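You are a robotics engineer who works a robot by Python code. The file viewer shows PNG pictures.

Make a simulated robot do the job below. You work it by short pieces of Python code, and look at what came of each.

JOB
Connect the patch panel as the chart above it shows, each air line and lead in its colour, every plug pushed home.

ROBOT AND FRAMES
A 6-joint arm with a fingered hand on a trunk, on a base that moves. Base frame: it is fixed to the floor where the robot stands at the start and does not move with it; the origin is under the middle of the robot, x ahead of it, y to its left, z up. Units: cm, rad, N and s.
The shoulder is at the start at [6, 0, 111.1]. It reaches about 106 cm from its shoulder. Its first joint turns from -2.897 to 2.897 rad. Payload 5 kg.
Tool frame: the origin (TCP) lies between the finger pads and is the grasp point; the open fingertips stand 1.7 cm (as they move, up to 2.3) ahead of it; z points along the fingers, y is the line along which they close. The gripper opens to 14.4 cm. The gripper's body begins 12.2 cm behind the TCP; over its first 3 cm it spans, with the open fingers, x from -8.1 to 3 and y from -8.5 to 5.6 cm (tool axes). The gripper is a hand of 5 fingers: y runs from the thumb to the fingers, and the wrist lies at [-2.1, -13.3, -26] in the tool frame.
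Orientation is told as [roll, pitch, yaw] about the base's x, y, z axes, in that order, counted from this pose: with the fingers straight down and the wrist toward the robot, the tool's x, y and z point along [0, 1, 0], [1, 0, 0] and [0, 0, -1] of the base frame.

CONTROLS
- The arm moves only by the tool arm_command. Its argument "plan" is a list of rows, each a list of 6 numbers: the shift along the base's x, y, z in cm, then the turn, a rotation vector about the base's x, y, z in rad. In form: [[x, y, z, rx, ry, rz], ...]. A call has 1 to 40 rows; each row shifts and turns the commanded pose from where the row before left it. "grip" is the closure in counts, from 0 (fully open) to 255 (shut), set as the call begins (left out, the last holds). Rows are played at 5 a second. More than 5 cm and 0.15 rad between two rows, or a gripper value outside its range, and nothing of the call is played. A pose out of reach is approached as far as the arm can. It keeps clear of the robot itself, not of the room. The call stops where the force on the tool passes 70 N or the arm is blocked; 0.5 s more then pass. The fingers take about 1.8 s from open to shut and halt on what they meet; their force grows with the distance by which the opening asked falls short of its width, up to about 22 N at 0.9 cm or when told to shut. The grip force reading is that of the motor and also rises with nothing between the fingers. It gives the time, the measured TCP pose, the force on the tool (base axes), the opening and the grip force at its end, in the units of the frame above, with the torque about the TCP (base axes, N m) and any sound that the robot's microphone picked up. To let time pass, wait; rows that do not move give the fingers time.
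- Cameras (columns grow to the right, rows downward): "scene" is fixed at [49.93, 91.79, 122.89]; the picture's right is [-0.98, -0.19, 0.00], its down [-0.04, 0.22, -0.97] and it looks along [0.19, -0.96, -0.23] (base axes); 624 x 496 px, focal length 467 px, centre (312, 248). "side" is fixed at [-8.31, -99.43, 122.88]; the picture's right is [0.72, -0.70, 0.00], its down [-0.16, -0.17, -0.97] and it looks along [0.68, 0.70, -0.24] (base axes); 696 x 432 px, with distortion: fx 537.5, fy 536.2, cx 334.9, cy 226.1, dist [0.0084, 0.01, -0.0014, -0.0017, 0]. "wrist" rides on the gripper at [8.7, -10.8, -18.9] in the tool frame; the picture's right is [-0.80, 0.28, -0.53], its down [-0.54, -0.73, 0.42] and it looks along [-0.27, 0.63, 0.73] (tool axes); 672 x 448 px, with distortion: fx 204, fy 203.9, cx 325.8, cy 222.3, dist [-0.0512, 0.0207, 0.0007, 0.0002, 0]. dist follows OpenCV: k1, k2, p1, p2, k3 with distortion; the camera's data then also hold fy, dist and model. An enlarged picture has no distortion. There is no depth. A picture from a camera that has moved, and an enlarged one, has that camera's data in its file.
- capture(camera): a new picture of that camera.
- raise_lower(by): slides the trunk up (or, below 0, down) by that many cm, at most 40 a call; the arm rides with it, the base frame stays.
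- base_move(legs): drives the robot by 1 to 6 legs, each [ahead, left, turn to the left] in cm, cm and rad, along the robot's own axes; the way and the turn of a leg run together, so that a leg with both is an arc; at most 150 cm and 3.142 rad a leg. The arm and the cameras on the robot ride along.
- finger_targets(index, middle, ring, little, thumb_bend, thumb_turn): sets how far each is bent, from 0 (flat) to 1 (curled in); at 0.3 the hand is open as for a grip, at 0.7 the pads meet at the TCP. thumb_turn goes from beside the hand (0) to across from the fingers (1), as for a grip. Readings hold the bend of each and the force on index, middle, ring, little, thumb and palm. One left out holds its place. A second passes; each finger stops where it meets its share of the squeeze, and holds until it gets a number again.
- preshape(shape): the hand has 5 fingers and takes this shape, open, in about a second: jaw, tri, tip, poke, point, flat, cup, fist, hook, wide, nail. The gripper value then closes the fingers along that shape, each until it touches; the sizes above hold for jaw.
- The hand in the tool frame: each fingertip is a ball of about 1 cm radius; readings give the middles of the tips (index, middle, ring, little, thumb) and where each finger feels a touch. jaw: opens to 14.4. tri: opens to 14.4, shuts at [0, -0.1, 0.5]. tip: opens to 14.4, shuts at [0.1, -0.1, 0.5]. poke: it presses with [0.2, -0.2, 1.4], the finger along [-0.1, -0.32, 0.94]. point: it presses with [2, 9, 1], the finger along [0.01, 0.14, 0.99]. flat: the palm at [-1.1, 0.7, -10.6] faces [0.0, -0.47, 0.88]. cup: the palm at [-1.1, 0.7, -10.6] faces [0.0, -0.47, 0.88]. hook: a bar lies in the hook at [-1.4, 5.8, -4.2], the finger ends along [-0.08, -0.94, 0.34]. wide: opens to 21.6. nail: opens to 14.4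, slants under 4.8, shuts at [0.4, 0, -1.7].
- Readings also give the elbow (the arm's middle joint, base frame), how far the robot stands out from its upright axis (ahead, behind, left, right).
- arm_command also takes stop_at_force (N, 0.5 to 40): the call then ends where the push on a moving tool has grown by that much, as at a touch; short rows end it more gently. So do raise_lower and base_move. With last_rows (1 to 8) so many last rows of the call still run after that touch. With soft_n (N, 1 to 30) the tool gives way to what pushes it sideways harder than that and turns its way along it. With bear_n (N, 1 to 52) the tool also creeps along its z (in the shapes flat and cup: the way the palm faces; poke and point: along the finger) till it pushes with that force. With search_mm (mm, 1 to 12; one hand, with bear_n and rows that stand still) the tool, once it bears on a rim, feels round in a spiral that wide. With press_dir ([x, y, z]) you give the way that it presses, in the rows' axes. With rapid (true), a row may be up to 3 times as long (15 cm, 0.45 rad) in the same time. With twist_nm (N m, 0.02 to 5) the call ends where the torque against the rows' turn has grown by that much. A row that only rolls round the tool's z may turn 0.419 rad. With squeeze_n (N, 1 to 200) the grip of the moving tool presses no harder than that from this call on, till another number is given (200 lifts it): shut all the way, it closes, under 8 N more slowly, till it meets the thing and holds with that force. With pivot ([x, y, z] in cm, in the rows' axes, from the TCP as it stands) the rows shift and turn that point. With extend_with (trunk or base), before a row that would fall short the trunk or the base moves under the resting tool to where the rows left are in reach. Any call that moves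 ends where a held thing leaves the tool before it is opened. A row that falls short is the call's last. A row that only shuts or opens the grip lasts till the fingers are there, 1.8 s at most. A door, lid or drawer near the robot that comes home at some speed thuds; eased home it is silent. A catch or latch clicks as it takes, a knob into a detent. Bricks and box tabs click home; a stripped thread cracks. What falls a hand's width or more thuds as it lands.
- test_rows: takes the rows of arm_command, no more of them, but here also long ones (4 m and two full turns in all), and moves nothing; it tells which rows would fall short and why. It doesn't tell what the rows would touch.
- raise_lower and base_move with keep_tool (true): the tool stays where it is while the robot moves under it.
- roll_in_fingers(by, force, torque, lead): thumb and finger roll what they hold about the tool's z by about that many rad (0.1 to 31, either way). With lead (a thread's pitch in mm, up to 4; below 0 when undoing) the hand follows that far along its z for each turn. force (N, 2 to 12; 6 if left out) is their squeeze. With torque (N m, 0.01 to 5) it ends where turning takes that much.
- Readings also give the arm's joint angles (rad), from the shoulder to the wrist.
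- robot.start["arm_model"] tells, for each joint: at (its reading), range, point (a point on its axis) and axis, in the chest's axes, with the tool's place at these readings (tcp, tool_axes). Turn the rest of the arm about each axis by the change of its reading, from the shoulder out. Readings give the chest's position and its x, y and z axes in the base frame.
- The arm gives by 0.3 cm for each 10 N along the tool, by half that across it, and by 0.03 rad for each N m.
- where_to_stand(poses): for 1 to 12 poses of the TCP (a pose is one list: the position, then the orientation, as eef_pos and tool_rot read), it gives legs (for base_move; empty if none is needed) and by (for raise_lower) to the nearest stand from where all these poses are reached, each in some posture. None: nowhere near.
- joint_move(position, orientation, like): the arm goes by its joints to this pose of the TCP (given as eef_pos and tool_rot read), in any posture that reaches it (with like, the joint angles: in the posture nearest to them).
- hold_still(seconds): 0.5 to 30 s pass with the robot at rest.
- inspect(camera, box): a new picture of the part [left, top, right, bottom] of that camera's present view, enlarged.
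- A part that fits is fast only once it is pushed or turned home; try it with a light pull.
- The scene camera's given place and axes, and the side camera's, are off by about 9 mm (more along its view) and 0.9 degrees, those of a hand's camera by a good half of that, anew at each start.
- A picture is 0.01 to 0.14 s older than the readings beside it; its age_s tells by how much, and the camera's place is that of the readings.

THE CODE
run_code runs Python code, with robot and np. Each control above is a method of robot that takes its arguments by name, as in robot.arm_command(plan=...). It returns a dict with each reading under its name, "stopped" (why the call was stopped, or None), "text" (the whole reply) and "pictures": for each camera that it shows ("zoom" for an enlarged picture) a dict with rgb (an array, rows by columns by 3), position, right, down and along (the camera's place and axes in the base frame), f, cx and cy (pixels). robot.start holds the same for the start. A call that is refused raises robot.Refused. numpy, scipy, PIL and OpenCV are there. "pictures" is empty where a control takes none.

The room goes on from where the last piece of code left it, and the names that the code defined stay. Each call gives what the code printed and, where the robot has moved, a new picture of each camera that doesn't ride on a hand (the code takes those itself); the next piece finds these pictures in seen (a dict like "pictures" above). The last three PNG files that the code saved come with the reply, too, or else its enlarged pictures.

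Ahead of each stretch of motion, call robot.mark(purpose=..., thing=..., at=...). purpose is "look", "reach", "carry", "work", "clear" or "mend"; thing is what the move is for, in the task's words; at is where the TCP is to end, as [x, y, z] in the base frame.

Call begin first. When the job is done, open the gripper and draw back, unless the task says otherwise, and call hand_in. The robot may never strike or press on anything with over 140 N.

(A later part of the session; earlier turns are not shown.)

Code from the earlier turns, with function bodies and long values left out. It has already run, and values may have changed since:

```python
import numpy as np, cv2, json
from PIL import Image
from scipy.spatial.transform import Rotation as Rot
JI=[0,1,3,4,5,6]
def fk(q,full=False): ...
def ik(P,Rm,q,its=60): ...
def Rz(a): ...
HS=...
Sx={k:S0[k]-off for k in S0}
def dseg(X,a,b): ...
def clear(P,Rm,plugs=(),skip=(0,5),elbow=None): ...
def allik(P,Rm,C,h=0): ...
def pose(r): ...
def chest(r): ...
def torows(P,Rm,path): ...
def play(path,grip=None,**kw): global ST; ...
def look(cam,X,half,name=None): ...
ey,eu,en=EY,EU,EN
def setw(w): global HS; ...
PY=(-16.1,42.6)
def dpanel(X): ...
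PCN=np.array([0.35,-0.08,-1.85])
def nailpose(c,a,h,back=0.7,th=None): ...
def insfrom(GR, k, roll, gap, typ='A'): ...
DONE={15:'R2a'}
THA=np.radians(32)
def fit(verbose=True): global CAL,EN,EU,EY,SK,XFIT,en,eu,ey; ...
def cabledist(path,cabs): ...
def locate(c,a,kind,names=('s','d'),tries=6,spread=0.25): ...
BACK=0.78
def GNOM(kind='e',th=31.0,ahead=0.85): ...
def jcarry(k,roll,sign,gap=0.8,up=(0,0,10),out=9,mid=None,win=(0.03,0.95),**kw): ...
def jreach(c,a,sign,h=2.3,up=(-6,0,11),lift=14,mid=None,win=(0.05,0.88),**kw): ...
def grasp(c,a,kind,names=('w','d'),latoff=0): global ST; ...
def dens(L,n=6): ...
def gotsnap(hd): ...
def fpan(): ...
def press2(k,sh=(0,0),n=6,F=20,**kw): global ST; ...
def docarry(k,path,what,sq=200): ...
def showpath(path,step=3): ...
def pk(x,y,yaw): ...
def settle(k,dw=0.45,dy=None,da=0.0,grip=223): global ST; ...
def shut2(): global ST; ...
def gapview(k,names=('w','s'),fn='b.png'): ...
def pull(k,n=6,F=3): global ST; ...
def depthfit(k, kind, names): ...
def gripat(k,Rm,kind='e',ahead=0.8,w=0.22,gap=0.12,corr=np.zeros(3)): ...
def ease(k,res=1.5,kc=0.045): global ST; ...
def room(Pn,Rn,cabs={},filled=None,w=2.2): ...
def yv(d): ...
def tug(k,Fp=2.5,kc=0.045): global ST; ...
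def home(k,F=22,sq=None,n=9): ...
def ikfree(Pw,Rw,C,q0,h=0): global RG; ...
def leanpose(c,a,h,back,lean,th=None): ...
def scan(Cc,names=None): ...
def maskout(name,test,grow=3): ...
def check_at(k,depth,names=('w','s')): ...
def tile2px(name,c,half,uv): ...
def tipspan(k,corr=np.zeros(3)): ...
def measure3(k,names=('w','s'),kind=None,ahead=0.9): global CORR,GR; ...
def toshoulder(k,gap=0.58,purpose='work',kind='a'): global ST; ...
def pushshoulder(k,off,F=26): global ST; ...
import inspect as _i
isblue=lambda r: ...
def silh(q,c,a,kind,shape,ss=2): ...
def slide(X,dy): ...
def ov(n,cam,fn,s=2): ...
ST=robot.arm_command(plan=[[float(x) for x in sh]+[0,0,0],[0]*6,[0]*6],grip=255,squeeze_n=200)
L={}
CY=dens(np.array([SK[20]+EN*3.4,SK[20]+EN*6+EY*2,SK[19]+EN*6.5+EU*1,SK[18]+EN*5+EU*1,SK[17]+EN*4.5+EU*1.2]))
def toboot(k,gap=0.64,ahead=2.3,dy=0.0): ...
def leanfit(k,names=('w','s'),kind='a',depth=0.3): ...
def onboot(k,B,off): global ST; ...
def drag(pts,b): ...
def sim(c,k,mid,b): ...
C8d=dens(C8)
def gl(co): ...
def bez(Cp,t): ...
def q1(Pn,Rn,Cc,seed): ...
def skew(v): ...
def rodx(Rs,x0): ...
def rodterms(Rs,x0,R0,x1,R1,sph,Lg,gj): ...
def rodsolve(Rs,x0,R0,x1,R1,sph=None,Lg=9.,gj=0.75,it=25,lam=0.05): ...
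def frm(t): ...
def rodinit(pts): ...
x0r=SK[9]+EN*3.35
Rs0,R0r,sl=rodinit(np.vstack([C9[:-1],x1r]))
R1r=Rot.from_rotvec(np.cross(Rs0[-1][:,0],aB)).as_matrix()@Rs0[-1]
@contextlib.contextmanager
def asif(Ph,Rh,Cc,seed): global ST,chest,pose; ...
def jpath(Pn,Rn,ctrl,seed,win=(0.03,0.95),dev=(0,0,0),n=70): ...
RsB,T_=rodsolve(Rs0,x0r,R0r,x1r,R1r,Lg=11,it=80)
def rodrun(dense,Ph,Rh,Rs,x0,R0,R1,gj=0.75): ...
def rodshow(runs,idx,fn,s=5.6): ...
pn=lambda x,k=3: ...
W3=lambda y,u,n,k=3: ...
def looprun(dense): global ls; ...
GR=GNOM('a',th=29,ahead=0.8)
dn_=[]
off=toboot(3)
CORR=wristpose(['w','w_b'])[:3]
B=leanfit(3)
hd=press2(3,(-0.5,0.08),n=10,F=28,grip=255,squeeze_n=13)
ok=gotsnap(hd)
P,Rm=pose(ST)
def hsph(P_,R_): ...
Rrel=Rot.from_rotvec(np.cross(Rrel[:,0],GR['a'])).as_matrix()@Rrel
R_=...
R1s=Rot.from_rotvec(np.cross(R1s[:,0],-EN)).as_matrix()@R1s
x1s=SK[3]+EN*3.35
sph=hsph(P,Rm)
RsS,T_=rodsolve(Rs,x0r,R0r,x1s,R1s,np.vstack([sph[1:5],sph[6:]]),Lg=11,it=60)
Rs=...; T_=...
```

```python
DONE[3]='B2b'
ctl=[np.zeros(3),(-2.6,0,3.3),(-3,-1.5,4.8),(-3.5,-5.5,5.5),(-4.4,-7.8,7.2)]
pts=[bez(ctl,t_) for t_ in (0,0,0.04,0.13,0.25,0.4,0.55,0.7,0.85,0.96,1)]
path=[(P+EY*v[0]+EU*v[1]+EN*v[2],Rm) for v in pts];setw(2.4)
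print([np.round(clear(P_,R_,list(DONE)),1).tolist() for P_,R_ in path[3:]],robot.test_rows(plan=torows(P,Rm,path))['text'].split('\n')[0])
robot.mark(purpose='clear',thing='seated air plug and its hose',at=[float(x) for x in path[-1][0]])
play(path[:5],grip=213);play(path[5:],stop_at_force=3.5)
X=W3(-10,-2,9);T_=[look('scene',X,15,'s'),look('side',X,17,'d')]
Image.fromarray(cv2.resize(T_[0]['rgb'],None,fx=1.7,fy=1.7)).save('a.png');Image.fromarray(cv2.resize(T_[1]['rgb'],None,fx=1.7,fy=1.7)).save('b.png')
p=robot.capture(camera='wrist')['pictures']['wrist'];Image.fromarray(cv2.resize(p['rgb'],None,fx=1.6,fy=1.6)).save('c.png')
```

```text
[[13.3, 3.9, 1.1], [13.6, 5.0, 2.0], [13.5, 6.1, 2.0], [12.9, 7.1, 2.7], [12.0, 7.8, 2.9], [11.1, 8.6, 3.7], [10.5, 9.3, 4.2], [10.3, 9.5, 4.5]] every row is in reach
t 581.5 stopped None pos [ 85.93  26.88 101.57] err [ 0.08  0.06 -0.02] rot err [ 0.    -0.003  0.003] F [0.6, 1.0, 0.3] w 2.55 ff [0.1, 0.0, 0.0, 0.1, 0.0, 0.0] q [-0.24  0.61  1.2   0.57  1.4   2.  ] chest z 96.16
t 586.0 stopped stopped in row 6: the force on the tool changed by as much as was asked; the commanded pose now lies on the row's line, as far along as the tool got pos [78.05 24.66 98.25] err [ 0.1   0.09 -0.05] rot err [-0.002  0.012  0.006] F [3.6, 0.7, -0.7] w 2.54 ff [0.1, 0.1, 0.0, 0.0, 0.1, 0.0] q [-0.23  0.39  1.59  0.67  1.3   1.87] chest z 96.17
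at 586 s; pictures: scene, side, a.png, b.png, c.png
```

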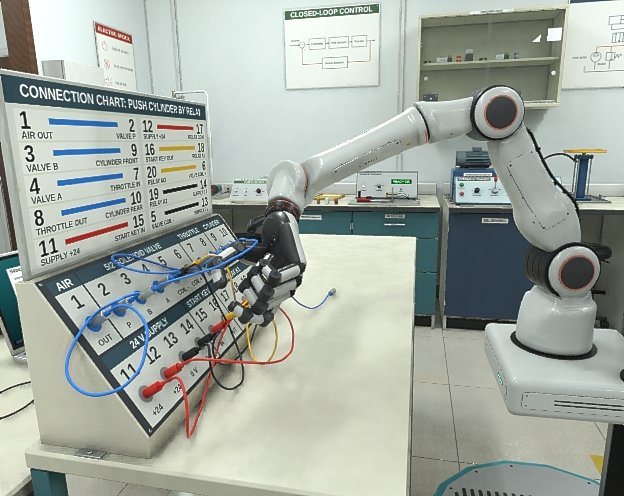

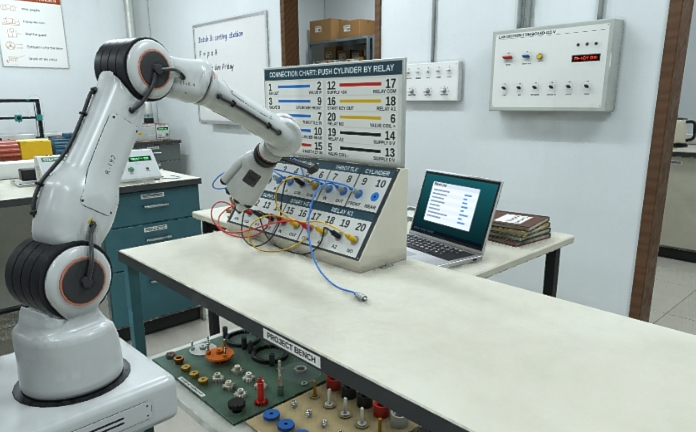

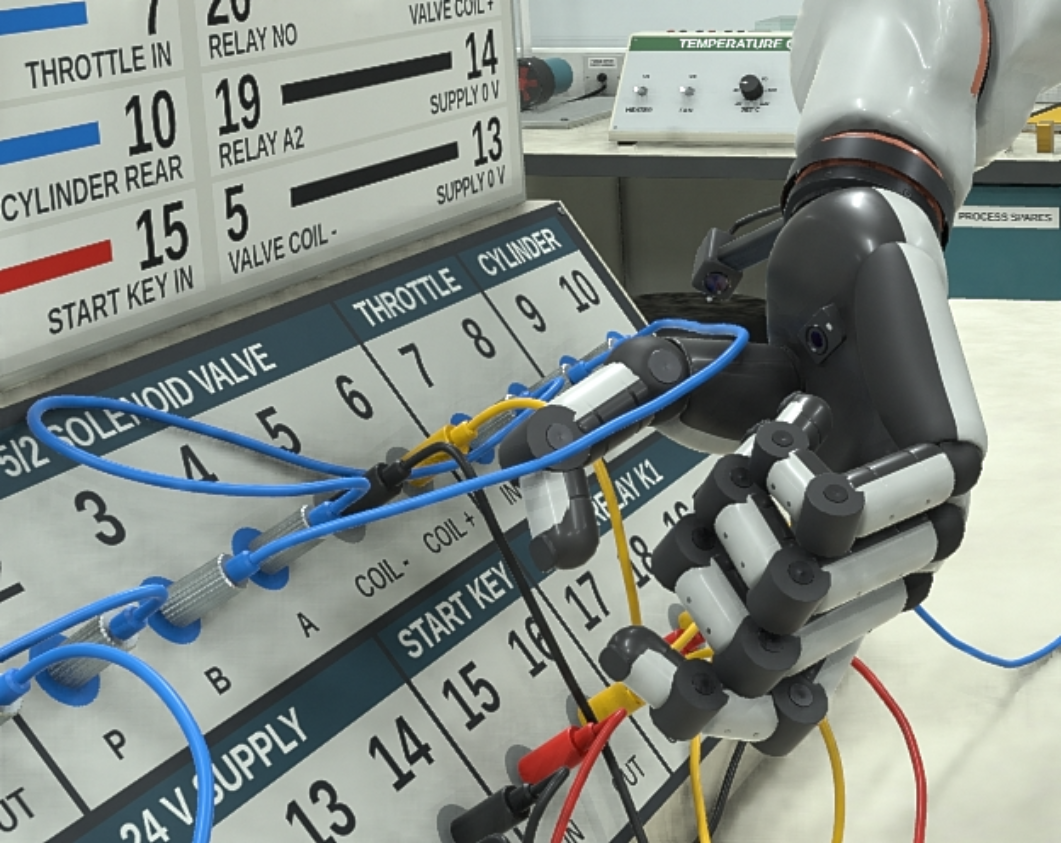

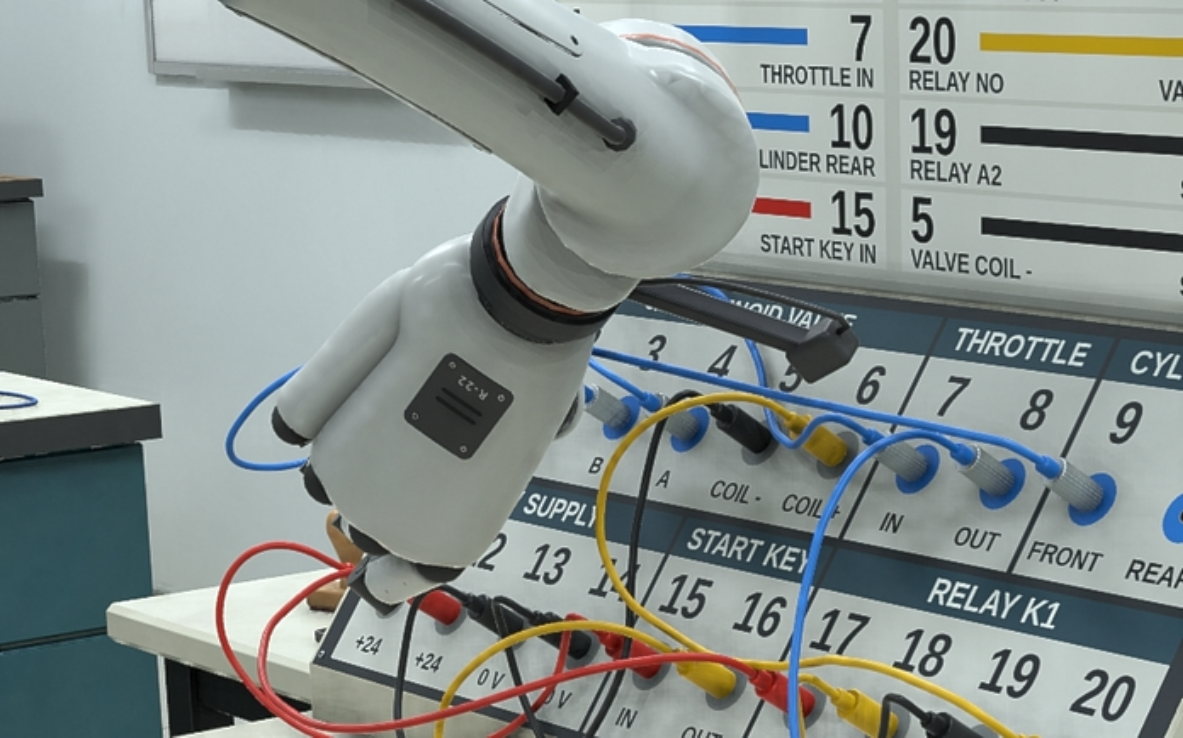

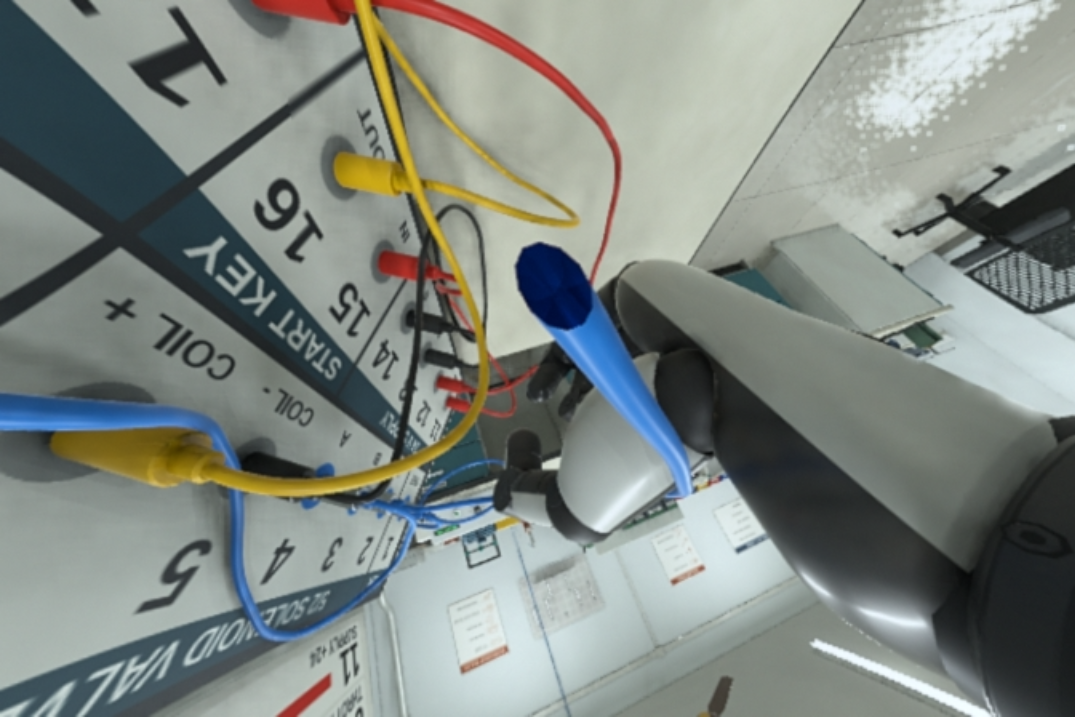

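```python
P,Rm=pose(ST);setw(2.4);Xh=P+HS[:,:3]@Rm.T
print([pn(Xh[i]) for i in (5,6,7,8,9,26,27)])
pv=(Xh[8]+Xh[9])/2+EU*2.0
dv=Xh[6]-pv;dv-=EU*(dv@EU);dv/=np.linalg.norm(dv);axr=np.cross(dv,-EU);print(pn(pv),dv@EY,dv@EN)
path=[]
for f_,g_ in ((0.0,0.45),(0.08,0.85),(0.22,1),(0.38,1),(0.54,1),(0.7,1),(0.84,0.95),(0.95,0.9),(1,0.85)):
    dR=Rot.from_rotvec(axr*np.radians(48)*f_).as_matrix();path.append((pv-EN*1.6*g_+dR@(P-pv),dR@Rm))
for P_,R_ in path[1::2]+path[-1:]:
    Xh=P_+HS[:,:3]@R_.T;print([pn(Xh[i]) for i in (1,6,7,27)],'low z %.1f'%(Xh[:,2]-HS[:,3]).min(),np.round(clear(P_,R_,list(DONE)),1))
print(robot.test_rows(plan=torows(P,Rm,path))['text'].split('\n')[0],[s[JI].round(2) for s in allik(*path[-1],*chest(ST))])
```

```text
[(-5.2, -5.8, 10.7), (-6.2, -2.7, 11.0), (-10.6, -2.6, 13.2), (-12.7, -4.3, 14.5), (-15.2, -4.9, 16.0), (-26.9, 1.9, 24.1), (-27.4, -0.4, 11.6)]
(-13.9, -2.6, 15.3) 0.8742286653462288 -0.48551440832065074
[(-4.9, -13.2, 9.9), (-6.2, -3.3, 9.6), (-10.6, -2.9, 11.8), (-27.3, 0.3, 10.2)] low z 91.4 [9.4 7.8 2.8]
[(-7.4, -15.3, 11.1), (-6.6, -5.5, 9.6), (-10.7, -3.9, 11.7), (-26.4, 2.7, 9.5)] low z 91.0 [9.1 7.1 2.9]
[(-10.6, -16.7, 12.8), (-7.6, -7.6, 10.1), (-11.2, -4.8, 11.9), (-24.9, 4.8, 8.6)] low z 91.3 [9.3 6.2 3.9]
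[(-13.2, -17.0, 14.5), (-8.6, -9.0, 10.9), (-11.6, -5.5, 12.3), (-23.4, 6.2, 8.0)] low z 91.9 [9.9 5.6 4.2]
[(-13.7, -17.0, 14.8), (-8.9, -9.3, 11.1), (-11.7, -5.6, 12.5), (-23.1, 6.4, 7.9)] low z 92.1 [10.1  5.4  4.3]
every row is in reach [array([-0.3 ,  0.76,  0.9 , -0.53,  2.47,  1.67]), array([-0.3 ,  0.76,  0.9 , -1.75, -2.47,  0.45])]
at 586 s; pictures: scene, side
```

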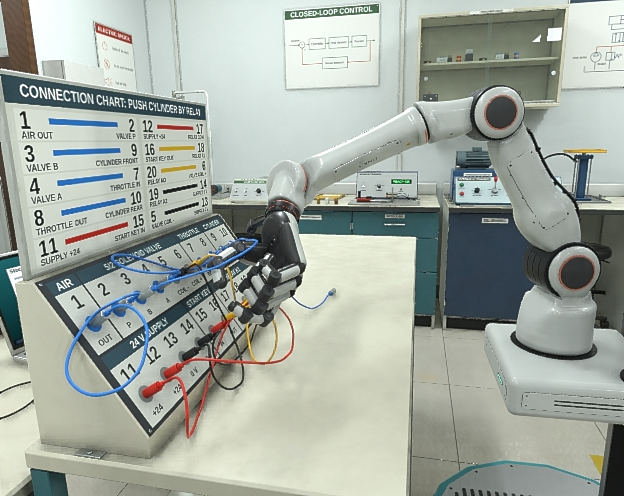

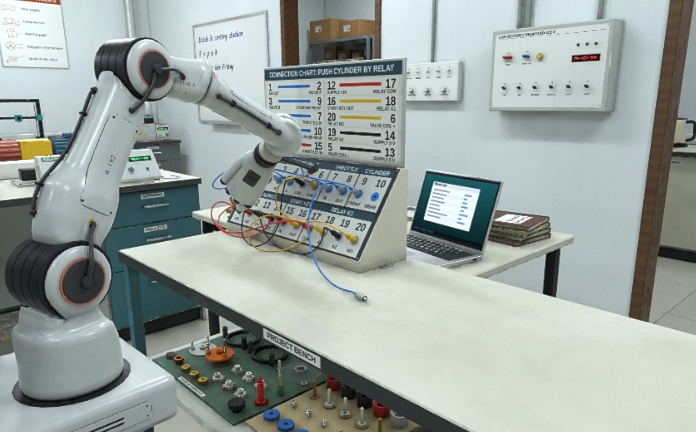

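```python
robot.mark(purpose='clear',thing='hose of the 3-9 air line',at=[float(x) for x in path[-1][0]])
play(path)
X=W3(-12,-2,9);T_=[look('scene',X,15,'s'),look('side',X,17,'d')]
Image.fromarray(cv2.resize(T_[0]['rgb'],None,fx=1.7,fy=1.7)).save('a.png');Image.fromarray(cv2.resize(T_[1]['rgb'],None,fx=1.7,fy=1.7)).save('b.png')
p=robot.capture(camera='wrist')['pictures']['wrist'];Image.fromarray(cv2.resize(p['rgb'],None,fx=1.6,fy=1.6)).save('c.png')
```

```text
t 588.2 stopped None pos [71.68 17.74 93.68] err [-0.01 -0.36  0.03] rot err [ 0.004 -0.011  0.   ] F [-0.2, 0.4, -0.7] w 2.51 ff [0.0, 0.0, 0.1, 0.0, 0.0, 0.0] q [-0.29  0.74  0.92 -0.52  2.44  1.68] chest z 96.17
at 588 s; pictures: scene, side, a.png, b.png, c.png
```

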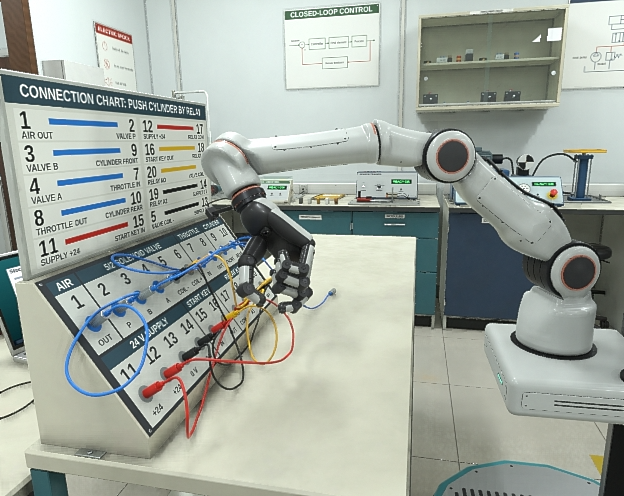

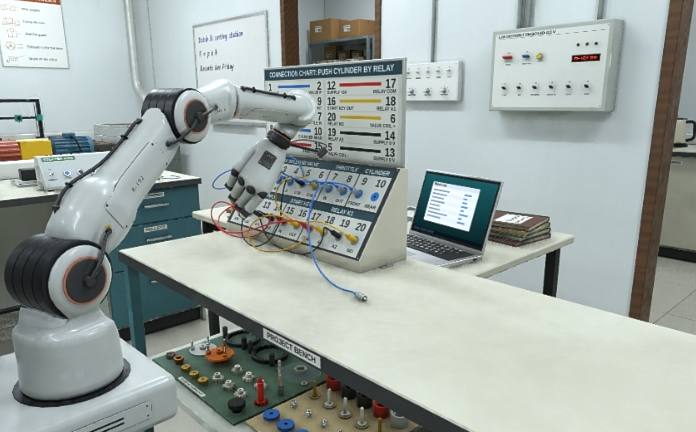

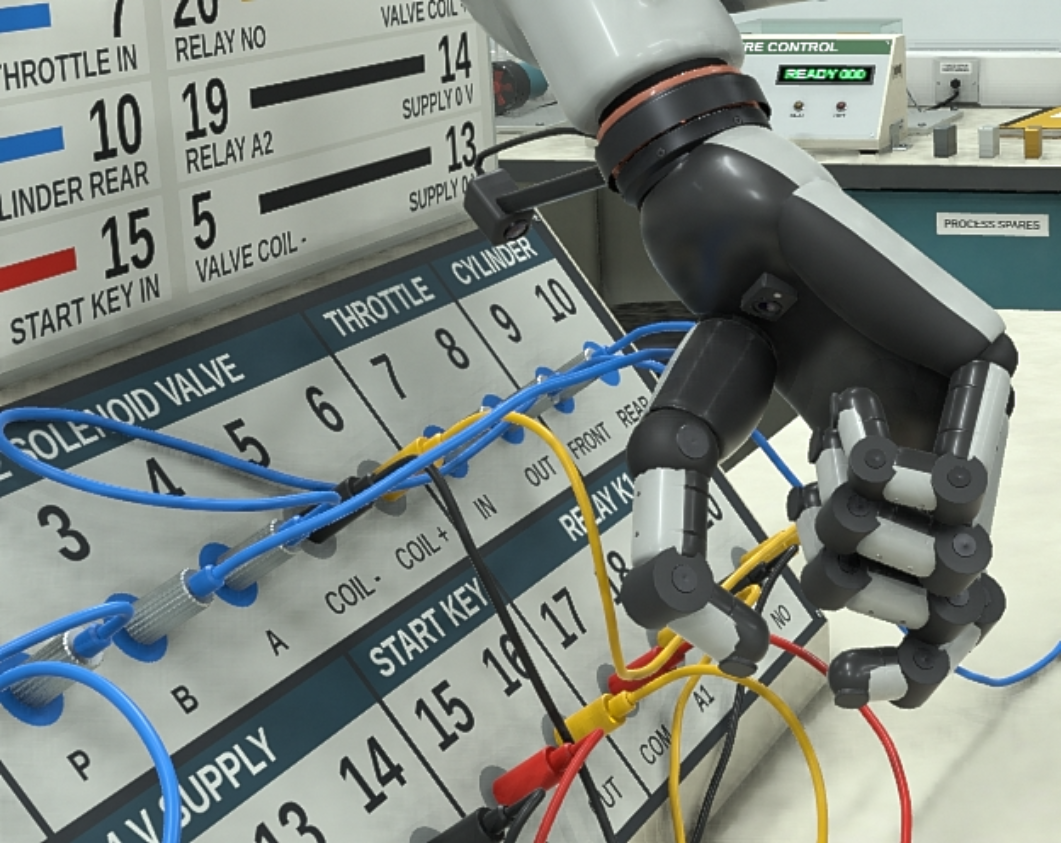

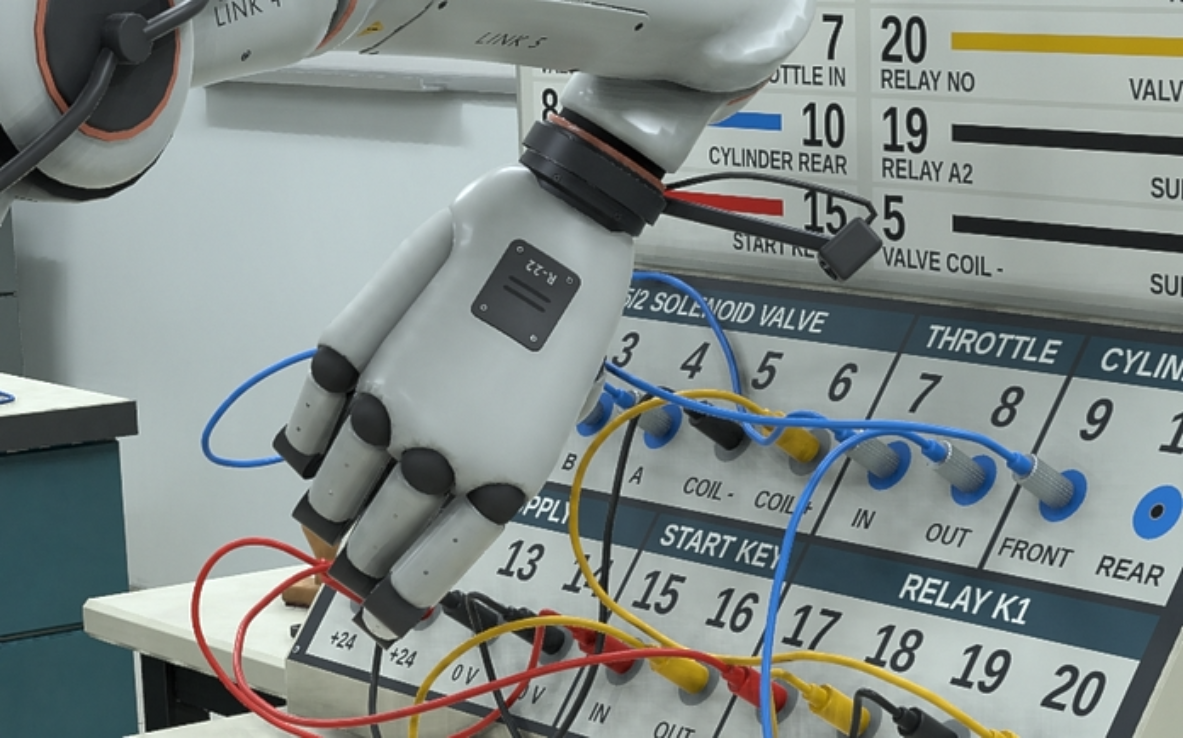

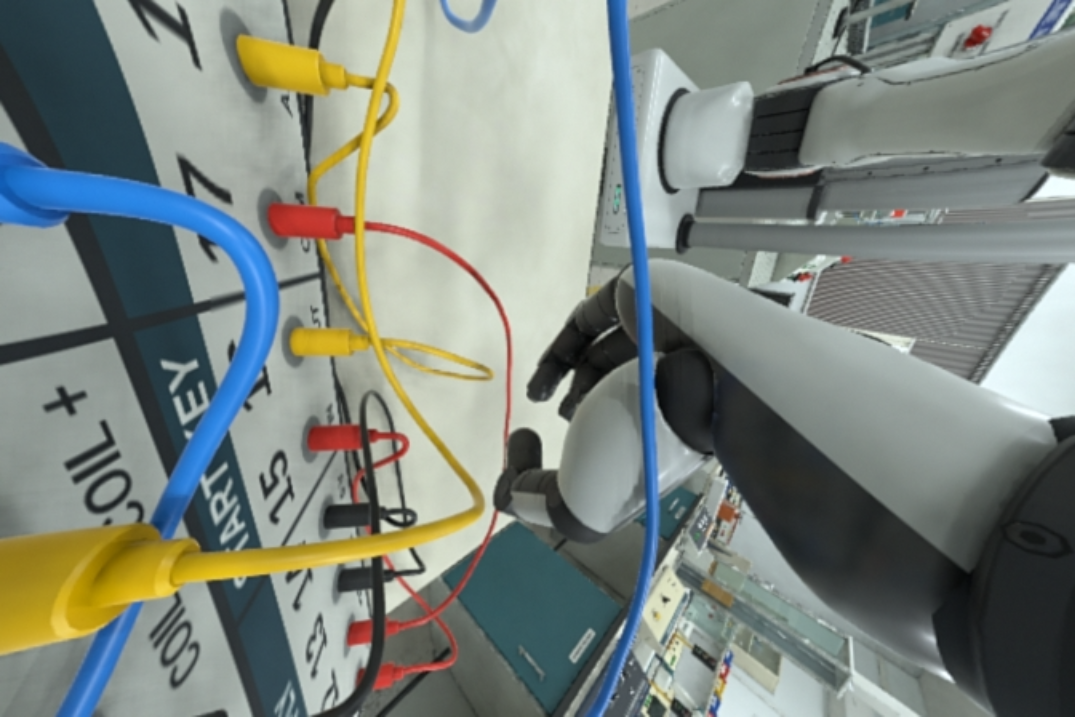

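```python
c,a=locate(*L['B4b'],'a',('s','d'),tries=6,spread=0.25);L['B4b']=(c,a)
C39=dens(np.array([W3(*v) for v in [(0,0,3.4),(-1,0,7),(-5,-0.5,10),(-12,-1,12),(-20,-1,12),(-28,-0.7,10),(-32.5,0,6.5),(-33.6,0,3.4)]]))
path=jreach(c,a,+1,up=(-10,-2,8),lift=16,h=2.5,mid=[(60,-14,106)])
showpath(path,2);print(cabledist(path,[C8d[:-12],CY]));print(cabledist(path,[C39]))
```

```text
plug [ 67.846 -27.68   82.695] [-0.225 -0.974  0.   ] yaw -103.0 score 61
jplan cost 19.8 dev [-0.2   0.13 -0.1 ] rows 18 clear [1.6 0.3 2.2] from [-0.29  0.74  0.92 -0.52  2.44  1.68] to [ 0.05  0.84  1.16 -1.29  2.46  2.57] | every row is in reach
[70.9 16.  95.8] z [-0.04  0.67 -0.74] a [ 0.48 -0.13 -0.87] [11.   6.9  5.3]
[66.9 11.6 99.1] z [-0.01  0.6  -0.8 ] a [ 0.46 -0.23 -0.86] [14.6 11.8 10.3]
[ 64.7   4.8 101.2] z [ 0.06  0.46 -0.89] a [ 0.43 -0.42 -0.8 ] [17.1 15.3 13.7]
[ 64.   -2.4 101.9] z [ 0.11  0.28 -0.95] a [ 0.35 -0.62 -0.7 ] [18.1 16.3 14.1]
[ 64.3  -9.1 101.5] z [ 0.13  0.07 -0.99] a [ 0.24 -0.79 -0.57] [18.  15.5 13.2]
[ 65.3 -15.2  99.8] z [ 0.11 -0.14 -0.98] a [ 0.09 -0.91 -0.41] [16.5 13.2 11.1]
[ 66.7 -20.8  96.5] z [ 0.06 -0.34 -0.94] a [-0.07 -0.97 -0.23] [13.3 10.  11.1]
[ 67.8 -25.3  90.7] z [-0.03 -0.49 -0.87] a [-0.2  -0.98 -0.06] [7.6 6.6 5.9]
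[ 68.  -26.9  85.6] z [-0.11 -0.52 -0.85] a [-0.24 -0.97 -0.01] [2.7 1.3 2.6]
[ 6.5  7.6 10.1 13.  12.2 10.8 10.  10.1 10.8 11.4 11.1 11.5 11.8 10.2  8.3  6.1  5.   4.6]
[ 2.9  4.5  6.4  7.8  9.2 10.3 11.  11.6 12.8 14.2 14.9 13.8 11.9  9.2  6.1  4.3  3.6  3.2]
at 588 s; pictures: scene, side, a.png
```

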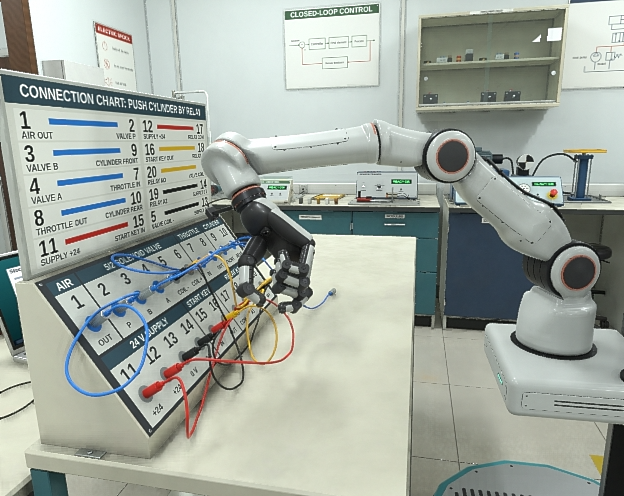

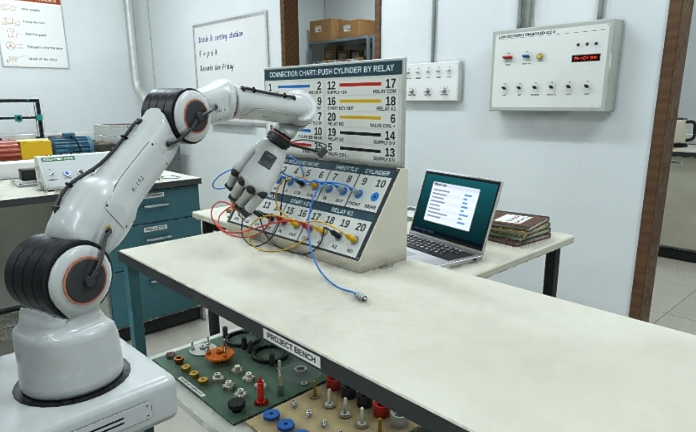

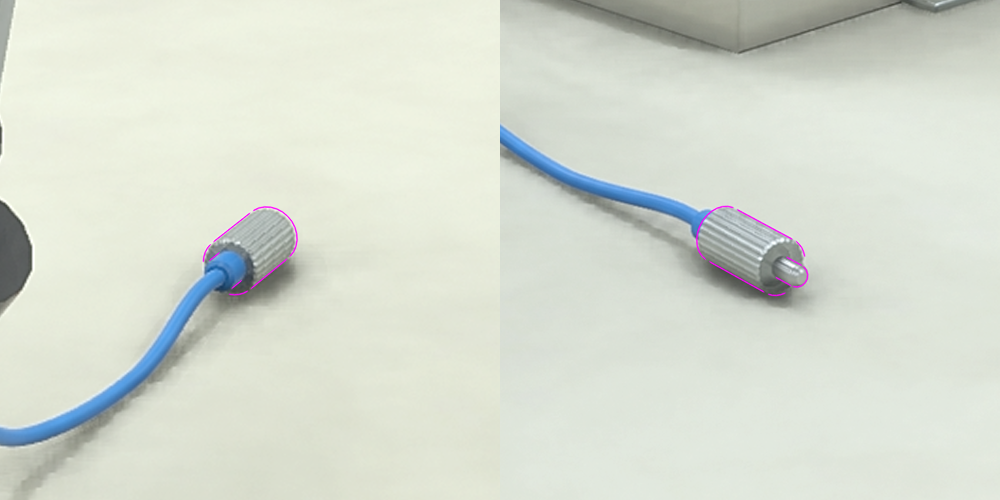

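```python
print(PY,THA,HS[23:].round(1))
C,h=chest(ST)
def armroom(Pn,Rn,seed=(-1.3,2.4,2.5)):
    Pl=Pn-C;Wl=Pl+Rn@np.array([-2.1,-13.3,-26]);q_,e_=ik(Rz(-h)@Pl,Rz(-h)@Rn,[-np.arctan2(Wl[1],Wl[0]-6),0.7,0,1.3]+list(seed),80)
    el=C+Rz(h)@fk(q_,True)[2][2];setw(2.3);X=Pn+HS[:,:3]@Rn.T;Wp=X[26];E=np.array([Wp+(el-Wp)*t for t in (0.15,0.3,0.5,0.75,1)]);X=np.vstack([X,E]);rad=np.r_[HS[:,3],[5.5]*5]
    dp=dpanel(X)-rad;dq=np.min([dseg(X,Sx[k],Sx[k]+en*4.5)-0.7-rad for k in DONE],0)
    return 'e %.3f q %s panel %.1f (%d at %s) plugs %.1f (%d)'%(e_,q_[JI].round(2),dp.min(),dp.argmin(),X[dp.argmin()].round(1),dq.min(),dq.argmin())
for yw in (-95,-103,-110,-114):
    for th in (THA,THA-6,THA-10):
        print(yw,th,armroom(*nailpose(c,yv(yw),1.3,BACK,th)))
```

```text
(-16.1, 42.6) 0.5585053606381855 [[ -2.2  -4.5 -16.5   4.2]
 [ -2.1  -7.5 -19.    4.6]
 [ -2.1 -10.3 -22.    5.3]
 [ -2.1 -13.3 -26.    6.8]
 [  9.3 -11.6 -20.8   2.2]
 [  5.   -9.3 -19.5   1.2]]
-95 0.5585053606381855 e 0.000 q [ 0.02  0.79  1.27 -1.23  2.28  2.63] panel 1.2 (26 at [ 82.4 -13.2 102.5]) plugs 0.6 (26)
-95 -5.441494639361815 e 0.000 q [-0.05  0.87  1.26 -1.45  2.38  2.76] panel -1.9 (26 at [82.8 -8.5 97.6]) plugs -2.4 (25)
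-95 -9.441494639361814 e 1.295 q [ 0.12  2.01  0.2  -2.86  2.86 -3.  ] panel 3.8 (27 at [ 80.2 -18.7  64.5]) plugs 17.0 (6)
-103 0.5585053606381855 e 0.000 q [ 0.05  0.85  1.16 -1.26  2.42  2.61] panel -0.4 (26 at [ 84.2 -15.4 102.5]) plugs 2.0 (26)
-103 -5.441494639361815 e 0.000 q [-0.02  0.95  1.12 -1.54  2.58  2.66] panel -4.0 (26 at [ 85.3 -10.8  97.6]) plugs -1.9 (24)
-103 -9.441494639361814 e 1.394 q [ 0.13  1.84  0.5  -2.86  2.86 -3.  ] panel 4.8 (27 at [ 81.3 -20.5  64.5]) plugs 17.6 (6)
-110 0.5585053606381855 e 0.000 q [ 0.08  0.9   1.07 -1.29  2.54  2.59] panel -1.4 (26 at [ 85.6 -17.5 102.5]) plugs 3.7 (24)
-110 -5.441494639361815 e 0.000 q [ 0.02  1.01  1.   -1.69  2.83  2.5 ] panel -5.7 (26 at [ 87.3 -13.   97.6]) plugs -0.6 (24)
-110 -9.441494639361814 e 1.459 q [ 0.14  1.81  0.54 -2.86  2.86 -3.  ] panel 6.0 (27 at [ 82.1 -22.2  64.5]) plugs 18.2 (6)
-114 0.5585053606381855 e 0.000 q [ 0.1   0.93  1.02 -1.31  2.62  2.57] panel -1.5 (26 at [ 86.3 -18.8 102.5]) plugs 4.2 (23)
-114 -5.441494639361815 e 0.778 q [ 0.02  1.03  0.97 -1.69  2.86 -3.  ] panel -6.5 (26 at [ 88.2 -14.4  97.6]) plugs 0.4 (24)
-114 -9.441494639361814 e 1.458 q [ 0.15  1.93  0.3  -2.86  2.86 -3.  ] panel 6.7 (27 at [ 82.5 -23.2  64.5]) plugs 18.6 (6)
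at 588 s; pictures: none, as the robot has not moved
```

```python
for yw in (-96,-100,-103):
    for th in (32,27,23):
        for ln in (0,3,-3):
            print(yw,th,ln,armroom(*leanpose(c,yv(yw),1.3,BACK,ln,th)))
```

```text
-96 32 0 e 0.000 q [ 0.02  0.8   1.26 -1.23  2.3   2.63] panel 0.9 (26 at [ 82.6 -13.5 102.5]) plugs 0.7 (26)
-96 32 3 e 0.000 q [ 0.02  0.76  1.3  -1.17  2.2   2.71] panel 2.2 (26 at [ 81.6 -13.4 103.1]) plugs 1.2 (26)
-96 32 -3 e 0.000 q [ 0.02  0.84  1.21 -1.31  2.4   2.53] panel -0.3 (26 at [ 83.6 -13.6 101.8]) plugs 0.3 (26)
-96 27 0 e 0.000 q [ 0.05  0.78  1.25 -1.17  2.28  2.57] panel 1.8 (26 at [ 82.4 -15.2 103.7]) plugs 2.5 (26)
-96 27 3 e 0.000 q [ 0.05  0.74  1.31 -1.11  2.18  2.66] panel 3.0 (26 at [ 81.4 -15.1 104.4]) plugs 3.1 (26)
-96 27 -3 e 0.000 q [ 0.05  0.82  1.2  -1.25  2.38  2.48] panel 0.5 (26 at [ 83.5 -15.3 103. ]) plugs 2.1 (26)
-96 23 0 e 0.000 q [ 0.07  0.77  1.25 -1.12  2.27  2.53] panel 2.4 (26 at [ 82.3 -16.7 104.6]) plugs 4.1 (26)
-96 23 3 e 0.000 q [ 0.07  0.73  1.31 -1.06  2.17  2.61] panel 3.7 (26 at [ 81.2 -16.5 105.2]) plugs 4.6 (26)
-96 23 -3 e 0.000 q [ 0.07  0.81  1.2  -1.2   2.37  2.43] panel 1.1 (26 at [ 83.4 -16.8 103.8]) plugs 3.7 (26)
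-100 32 0 e 0.000 q [ 0.04  0.83  1.2  -1.24  2.36  2.62] panel 0.1 (26 at [ 83.6 -14.6 102.5]) plugs 1.3 (26)
-100 32 3 e 0.000 q [ 0.04  0.79  1.25 -1.17  2.26  2.71] panel 1.3 (26 at [ 82.6 -14.4 103.1]) plugs 1.6 (26)
-100 32 -3 e 0.000 q [ 0.04  0.87  1.15 -1.33  2.47  2.51] panel -1.1 (26 at [ 84.6 -14.7 101.8]) plugs 1.2 (26)
-100 27 0 e 0.000 q [ 0.06  0.81  1.21 -1.18  2.34  2.57] panel 1.0 (26 at [ 83.3 -16.3 103.7]) plugs 3.2 (26)
-100 27 3 e 0.000 q [ 0.06  0.77  1.26 -1.11  2.24  2.67] panel 2.3 (26 at [ 82.2 -16.1 104.4]) plugs 3.6 (26)
-100 27 -3 e 0.000 q [ 0.07  0.85  1.15 -1.26  2.45  2.47] panel -0.2 (26 at [ 84.3 -16.4 103. ]) plugs 3.0 (26)
-100 23 0 e 0.000 q [ 0.09  0.79  1.21 -1.12  2.32  2.54] panel 1.9 (26 at [ 83.  -17.7 104.6]) plugs 4.9 (26)
-100 23 3 e 0.000 q [ 0.09  0.75  1.26 -1.06  2.22  2.62] panel 3.1 (26 at [ 81.9 -17.5 105.2]) plugs 5.2 (26)
-100 23 -3 e 0.000 q [ 0.09  0.84  1.15 -1.21  2.44  2.43] panel 0.6 (26 at [ 84.1 -17.9 103.8]) plugs 4.6 (26)
-103 32 0 e 0.000 q [ 0.05  0.85  1.16 -1.26  2.42  2.61] panel -0.4 (26 at [ 84.2 -15.4 102.5]) plugs 2.0 (26)
-103 32 3 e 0.000 q [ 0.05  0.81  1.22 -1.18  2.31  2.71] panel 0.8 (26 at [ 83.3 -15.2 103.1]) plugs 2.1 (26)
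-103 32 -3 e 0.000 q [ 0.05  0.89  1.11 -1.35  2.54  2.49] panel -1.6 (26 at [ 85.2 -15.6 101.8]) plugs 2.0 (26)
-103 27 0 e 0.000 q [ 0.08  0.83  1.17 -1.18  2.38  2.58] panel 0.6 (26 at [ 83.9 -17.1 103.7]) plugs 3.9 (26)
-103 27 3 e 0.000 q [ 0.07  0.79  1.23 -1.11  2.28  2.67] panel 1.8 (26 at [ 82.8 -16.8 104.4]) plugs 4.1 (26)
-103 27 -3 e 0.000 q [ 0.08  0.87  1.12 -1.27  2.5   2.46] panel -0.6 (26 at [ 84.9 -17.3 103. ]) plugs 3.8 (26)
-103 23 0 e 0.000 q [ 0.1   0.81  1.18 -1.13  2.36  2.54] panel 1.6 (26 at [ 83.5 -18.5 104.6]) plugs 5.5 (26)
-103 23 3 e 0.000 q [ 0.1   0.77  1.23 -1.05  2.25  2.64] panel 2.8 (26 at [ 82.4 -18.2 105.2]) plugs 5.7 (26)
-103 23 -3 e 0.000 q [ 0.1   0.86  1.12 -1.21  2.48  2.43] panel 0.5 (26 at [ 84.6 -18.7 103.8]) plugs 5.3 (24)
at 588 s; pictures: none, as the robot has not moved
```

```python
THA0=THA;THA=np.radians(26);ah=yv(-97.5)
print(armroom(*nailpose(c,ah,1.25,BACK)))
path=jreach(c,ah,+1,up=(-10,-2,8),lift=16,h=2.5,mid=[(60,-14,106)])
print(cabledist(path,[C8d[:-12],CY]).min(),cabledist(path,[C39]).min())
assert 'every row is in reach' in robot.test_rows(plan=torows(*pose(ST),path))['text']
robot.mark(purpose='reach',thing='air line plug',at=[float(x) for x in path[-1][0]])
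play(path,grip=216)
c2,a2=locate(c,a,'a',('w','d'),tries=4,spread=0.15);print(c2-c)
```

```text
e 0.000 q [ 0.06  0.79  1.24 -1.16  2.3   2.56] panel 1.6 (26 at [ 82.7 -16.  103.9]) plugs 3.2 (26)
jplan cost 18.2 dev [-0.2   0.13 -0.1 ] rows 18 clear [1.7 2.3 3.5] from [-0.29  0.74  0.92 -0.52  2.44  1.68] to [ 0.06  0.77  1.23 -1.19  2.33  2.53] | every row is in reach
5.5 2.8
t 592.8 stopped None pos [ 67.88 -27.22  82.64] err [ 0.08  0.17 -0.04] rot err [ 0.001  0.001 -0.002] F [0.3, 0.0, -1.0] w 2.15 ff [0.0, 0.0, 0.1, 0.0, 0.1, 0.0] q [ 0.06  0.78  1.22 -1.19  2.34  2.52] chest z 96.19
plug [ 67.877 -27.72   82.695] [-0.211 -0.978  0.   ] yaw -102.2 score 50
[ 0.031 -0.039  0.   ]
at 593 s; pictures: scene, side, a.png
```

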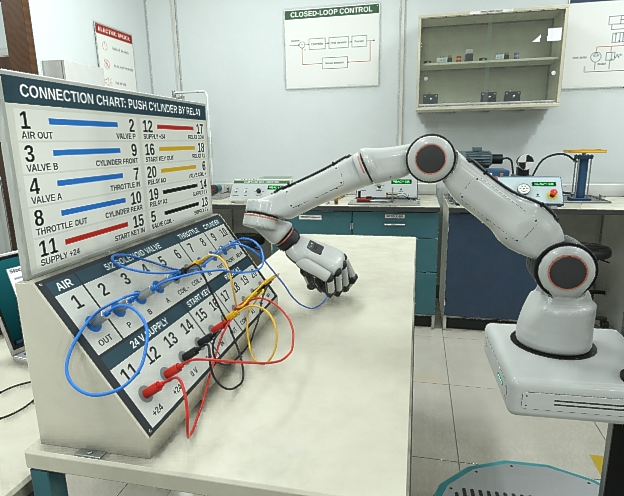

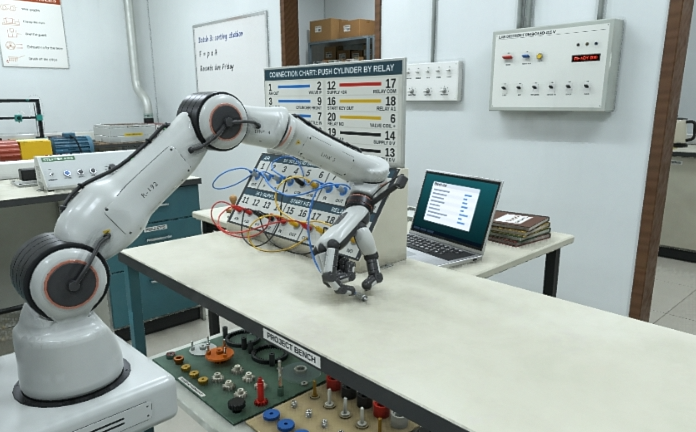

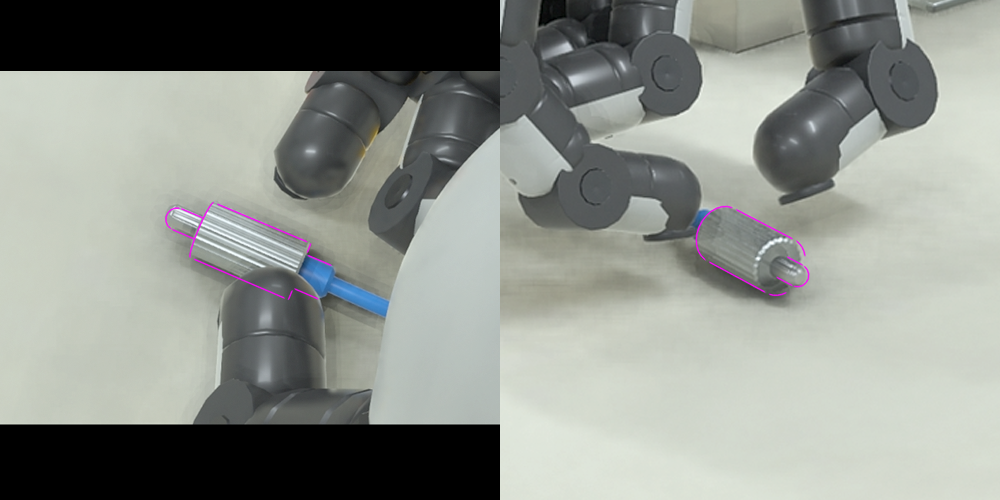

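```python
ok=grasp(c-a*0.68+ah*0.78,ah,'a',('w','d'));THA=THA0
GR=GNOM('a',th=24.5,ahead=0.82)
for r_ in (-100,-108): print(r_,armroom(*insfrom(GR,10,r_,-1.0),seed=(0.3,1.9,1.5)))
path=jcarry(10,-103,+1,gap=0.9,up=(-3,-1,13),out=11,mid=[(69,-19,106)]);showpath(path,2);print(cabledist(path,[C39,CY]))
```

```text
landed h 1.28 along -0.78 lat 0.08 F [0.5, 0.9, 2.0] [-0.04, -0.27, 0.05] ff [1.6, 0.0, 0.0, 0.0, 0.5, 0.1] touch [[-0.3, 1.38, -0.7], None, None, None, [-0.22, -1.4, -0.68]]
{'t': 595.9, 'stopped': None, 'eef_pos': [67.77, -27.47, 81.41], 'force': [0.1, -0.1, 2.3], 'mean force': [0.1, -0.15, 2.14], 'width': 0.79, 'grip_force': 3.3, 'finger forces': [4.1, 0.0, 0.0, 0.0, 3.5, 0.0], 'touch': [[0.28, 0.48, -1.18], None, None, None, [0.12, -0.85, -1.46]]} tips [0.42, 1.25, -1.56] [0.31, -1.69, -1.83] []
-100 e 0.000 q [0.34 0.85 0.87 0.16 2.17 1.32] panel 0.8 (6 at [ 90.5 -14.1 104. ]) plugs 3.6 (2)
-108 e 0.000 q [0.37 0.8  1.02 0.34 2.07 1.34] panel 0.8 (6 at [ 90.3 -14.7 103.7]) plugs 3.0 (2)
jplan cost 23.7 dev [ 0.04 -0.21  0.14] rows 19 clear [0.4 1.6 3.3] from [ 0.06  0.78  1.24 -1.16  2.3   2.56] to [0.36 0.77 1.01 0.23 2.12 1.32] | every row is in reach
[ 67.6 -27.1  84.7] z [-0.05 -0.43 -0.9 ] a [-0.11 -0.99  0.02] [1.9 3.1 4.1]
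[ 67.  -26.3  90.9] z [ 0.1  -0.29 -0.95] a [-0.07 -0.99 -0.14] [ 7.5 10.5 11.5]
[ 67.5 -24.6  95.6] z [ 0.26 -0.11 -0.96] a [ 0.04 -0.95 -0.31] [11.7 14.5 14.1]
[ 68.8 -22.5  99.2] z [ 0.41  0.08 -0.91] a [ 0.18 -0.87 -0.45] [14.7 15.1 14.3]
[ 70.6 -20.2 102. ] z [ 0.51  0.27 -0.81] a [ 0.34 -0.76 -0.56] [17.  15.1 14.5]
[ 72.9 -17.9 104. ] z [ 0.57  0.47 -0.68] a [ 0.48 -0.61 -0.63] [18.5 14.5 13.4]
[ 75.7 -15.7 105. ] z [ 0.58  0.64 -0.5 ] a [ 0.62 -0.43 -0.66] [18.9 13.2 11.4]
[ 79.2 -13.9 104.9] z [ 0.55  0.78 -0.3 ] a [ 0.72 -0.23 -0.65] [17.8 10.6  9.1]
[ 83.8 -12.6 102.8] z [ 0.5   0.86 -0.1 ] a [ 0.8  -0.05 -0.59] [14.8  5.9  5.1]
[ 86.3 -12.5 100.8] z [ 0.48  0.87 -0.07] a [ 0.82 -0.02 -0.58] [12.7  2.7  3.7]
[ 5.   8.1 12.4 13.3 14.5 15.5 15.6 15.6 15.3 14.6 13.9 12.8 11.7 10.5  9.3  7.7  6.1  5.   4.6]
at 596 s; pictures: scene, side, a.png
```

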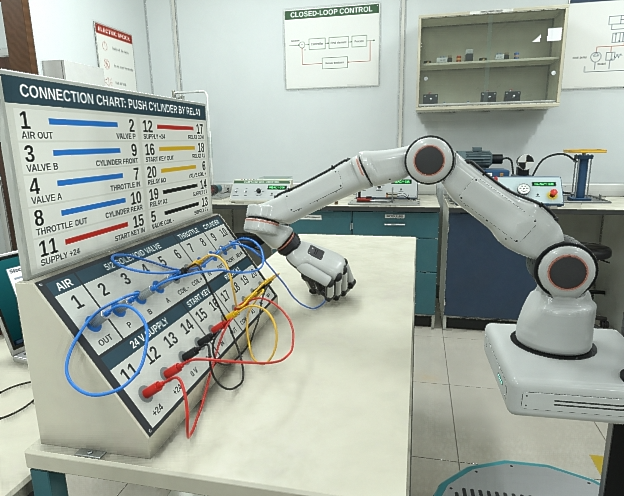

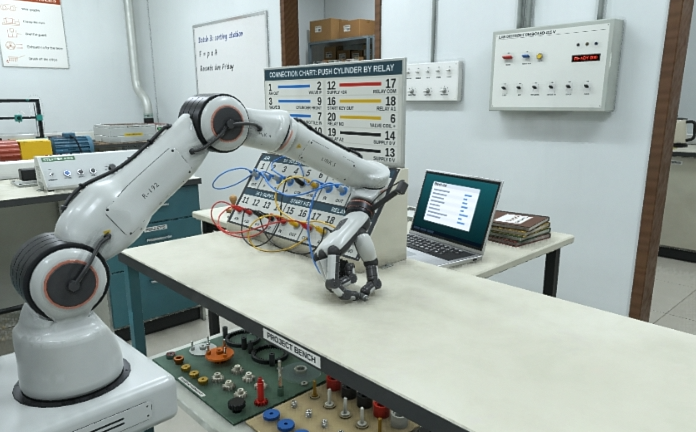

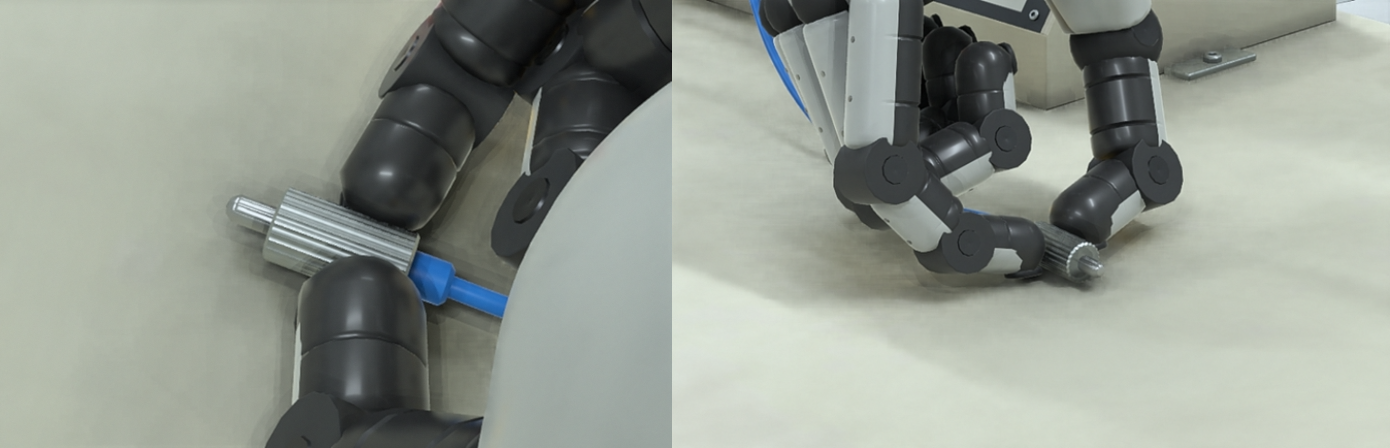

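```python
exec(_i.getsource(measure3).replace("def measure3(k,names=('w','s'),kind=None,ahead=0.9):","def measure4(k,names=('w','s'),kind=None,ahead=0.9,th0=30.5):").replace("th=31,ahead=ah","th=th0,ahead=ah").replace("-30.5)/2.5","-th0)/3.5").replace("x=wristpose(['w','w_b']);CORR=x[:3]","""pass
    try: x=wristpose(['w','w_b']);CORR=x[:3]
    except Exception as e_: print('no rings',e_)"""))
GR=GNOM('a',th=26.5,ahead=0.9)
path=jcarry(10,-103,+1,gap=0.95,up=(-3,-1,13),out=11,mid=[(69,-19,106)])
assert 'every row is in reach' in robot.test_rows(plan=torows(*pose(ST),path))['text']
docarry(10,path,'air line plug',sq=14); c1,a1=measure4(10,ahead=0.92,th0=24)
p=robot.capture(camera='wrist')['pictures']['wrist'];Image.fromarray(cv2.resize(p['rgb'],None,fx=1.6,fy=1.6)).save('c.png')
```

```text
jplan cost 23.4 dev [ 0.04 -0.21  0.14] rows 19 clear [0.4 1.6 3.3] from [ 0.06  0.78  1.24 -1.16  2.3   2.56] to [0.35 0.74 1.05 0.25 2.07 1.36] | every row is in reach
t 600.6 stopped None pos [ 86.82 -10.84 100.89] err [-0.03 -0.14  0.05] rot err [-0.002  0.    -0.002] F [-0.8, 0.5, 0.9] w 0.43 ff [10.7, 0.0, 0.0, 0.0, 10.0, 0.0] q [0.36 0.73 1.04 0.24 2.07 1.36] chest z 96.2
{'t': 600.6, 'stopped': None, 'eef_pos': [86.82, -10.84, 100.89], 'force': [-0.8, 0.5, 0.9], 'mean force': None, 'width': 0.43, 'grip_force': 6.3, 'finger forces': [10.7, 0.0, 0.0, 0.0, 10.0, 0.0], 'touch': [[0.2, 0.52, -1.05], None, None, None, [0.1, -0.65, -0.95]]} tips [0.48, 1.24, -1.46] [0.3, -1.5, -1.81] []
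wrist rings [8, 9, 10, 9, 10, 20] corr [ 0.128  0.096  0.084 -0.001  0.003 -0.001] res 0.017704114363994883
tip (y,u,n) [-0.31  0.22  0.83] axis err deg (y,u) [-8.8 -1. ] tool c [ 0.927 -0.29  -0.553] a [ 0.952 -0.038  0.305]
scores [80, 80, 80, 79, 79, 79] spread [0.   0.15 0.02 0.02 0.03 0.04]
at 601 s; pictures: scene, side, a.png, c.png
```

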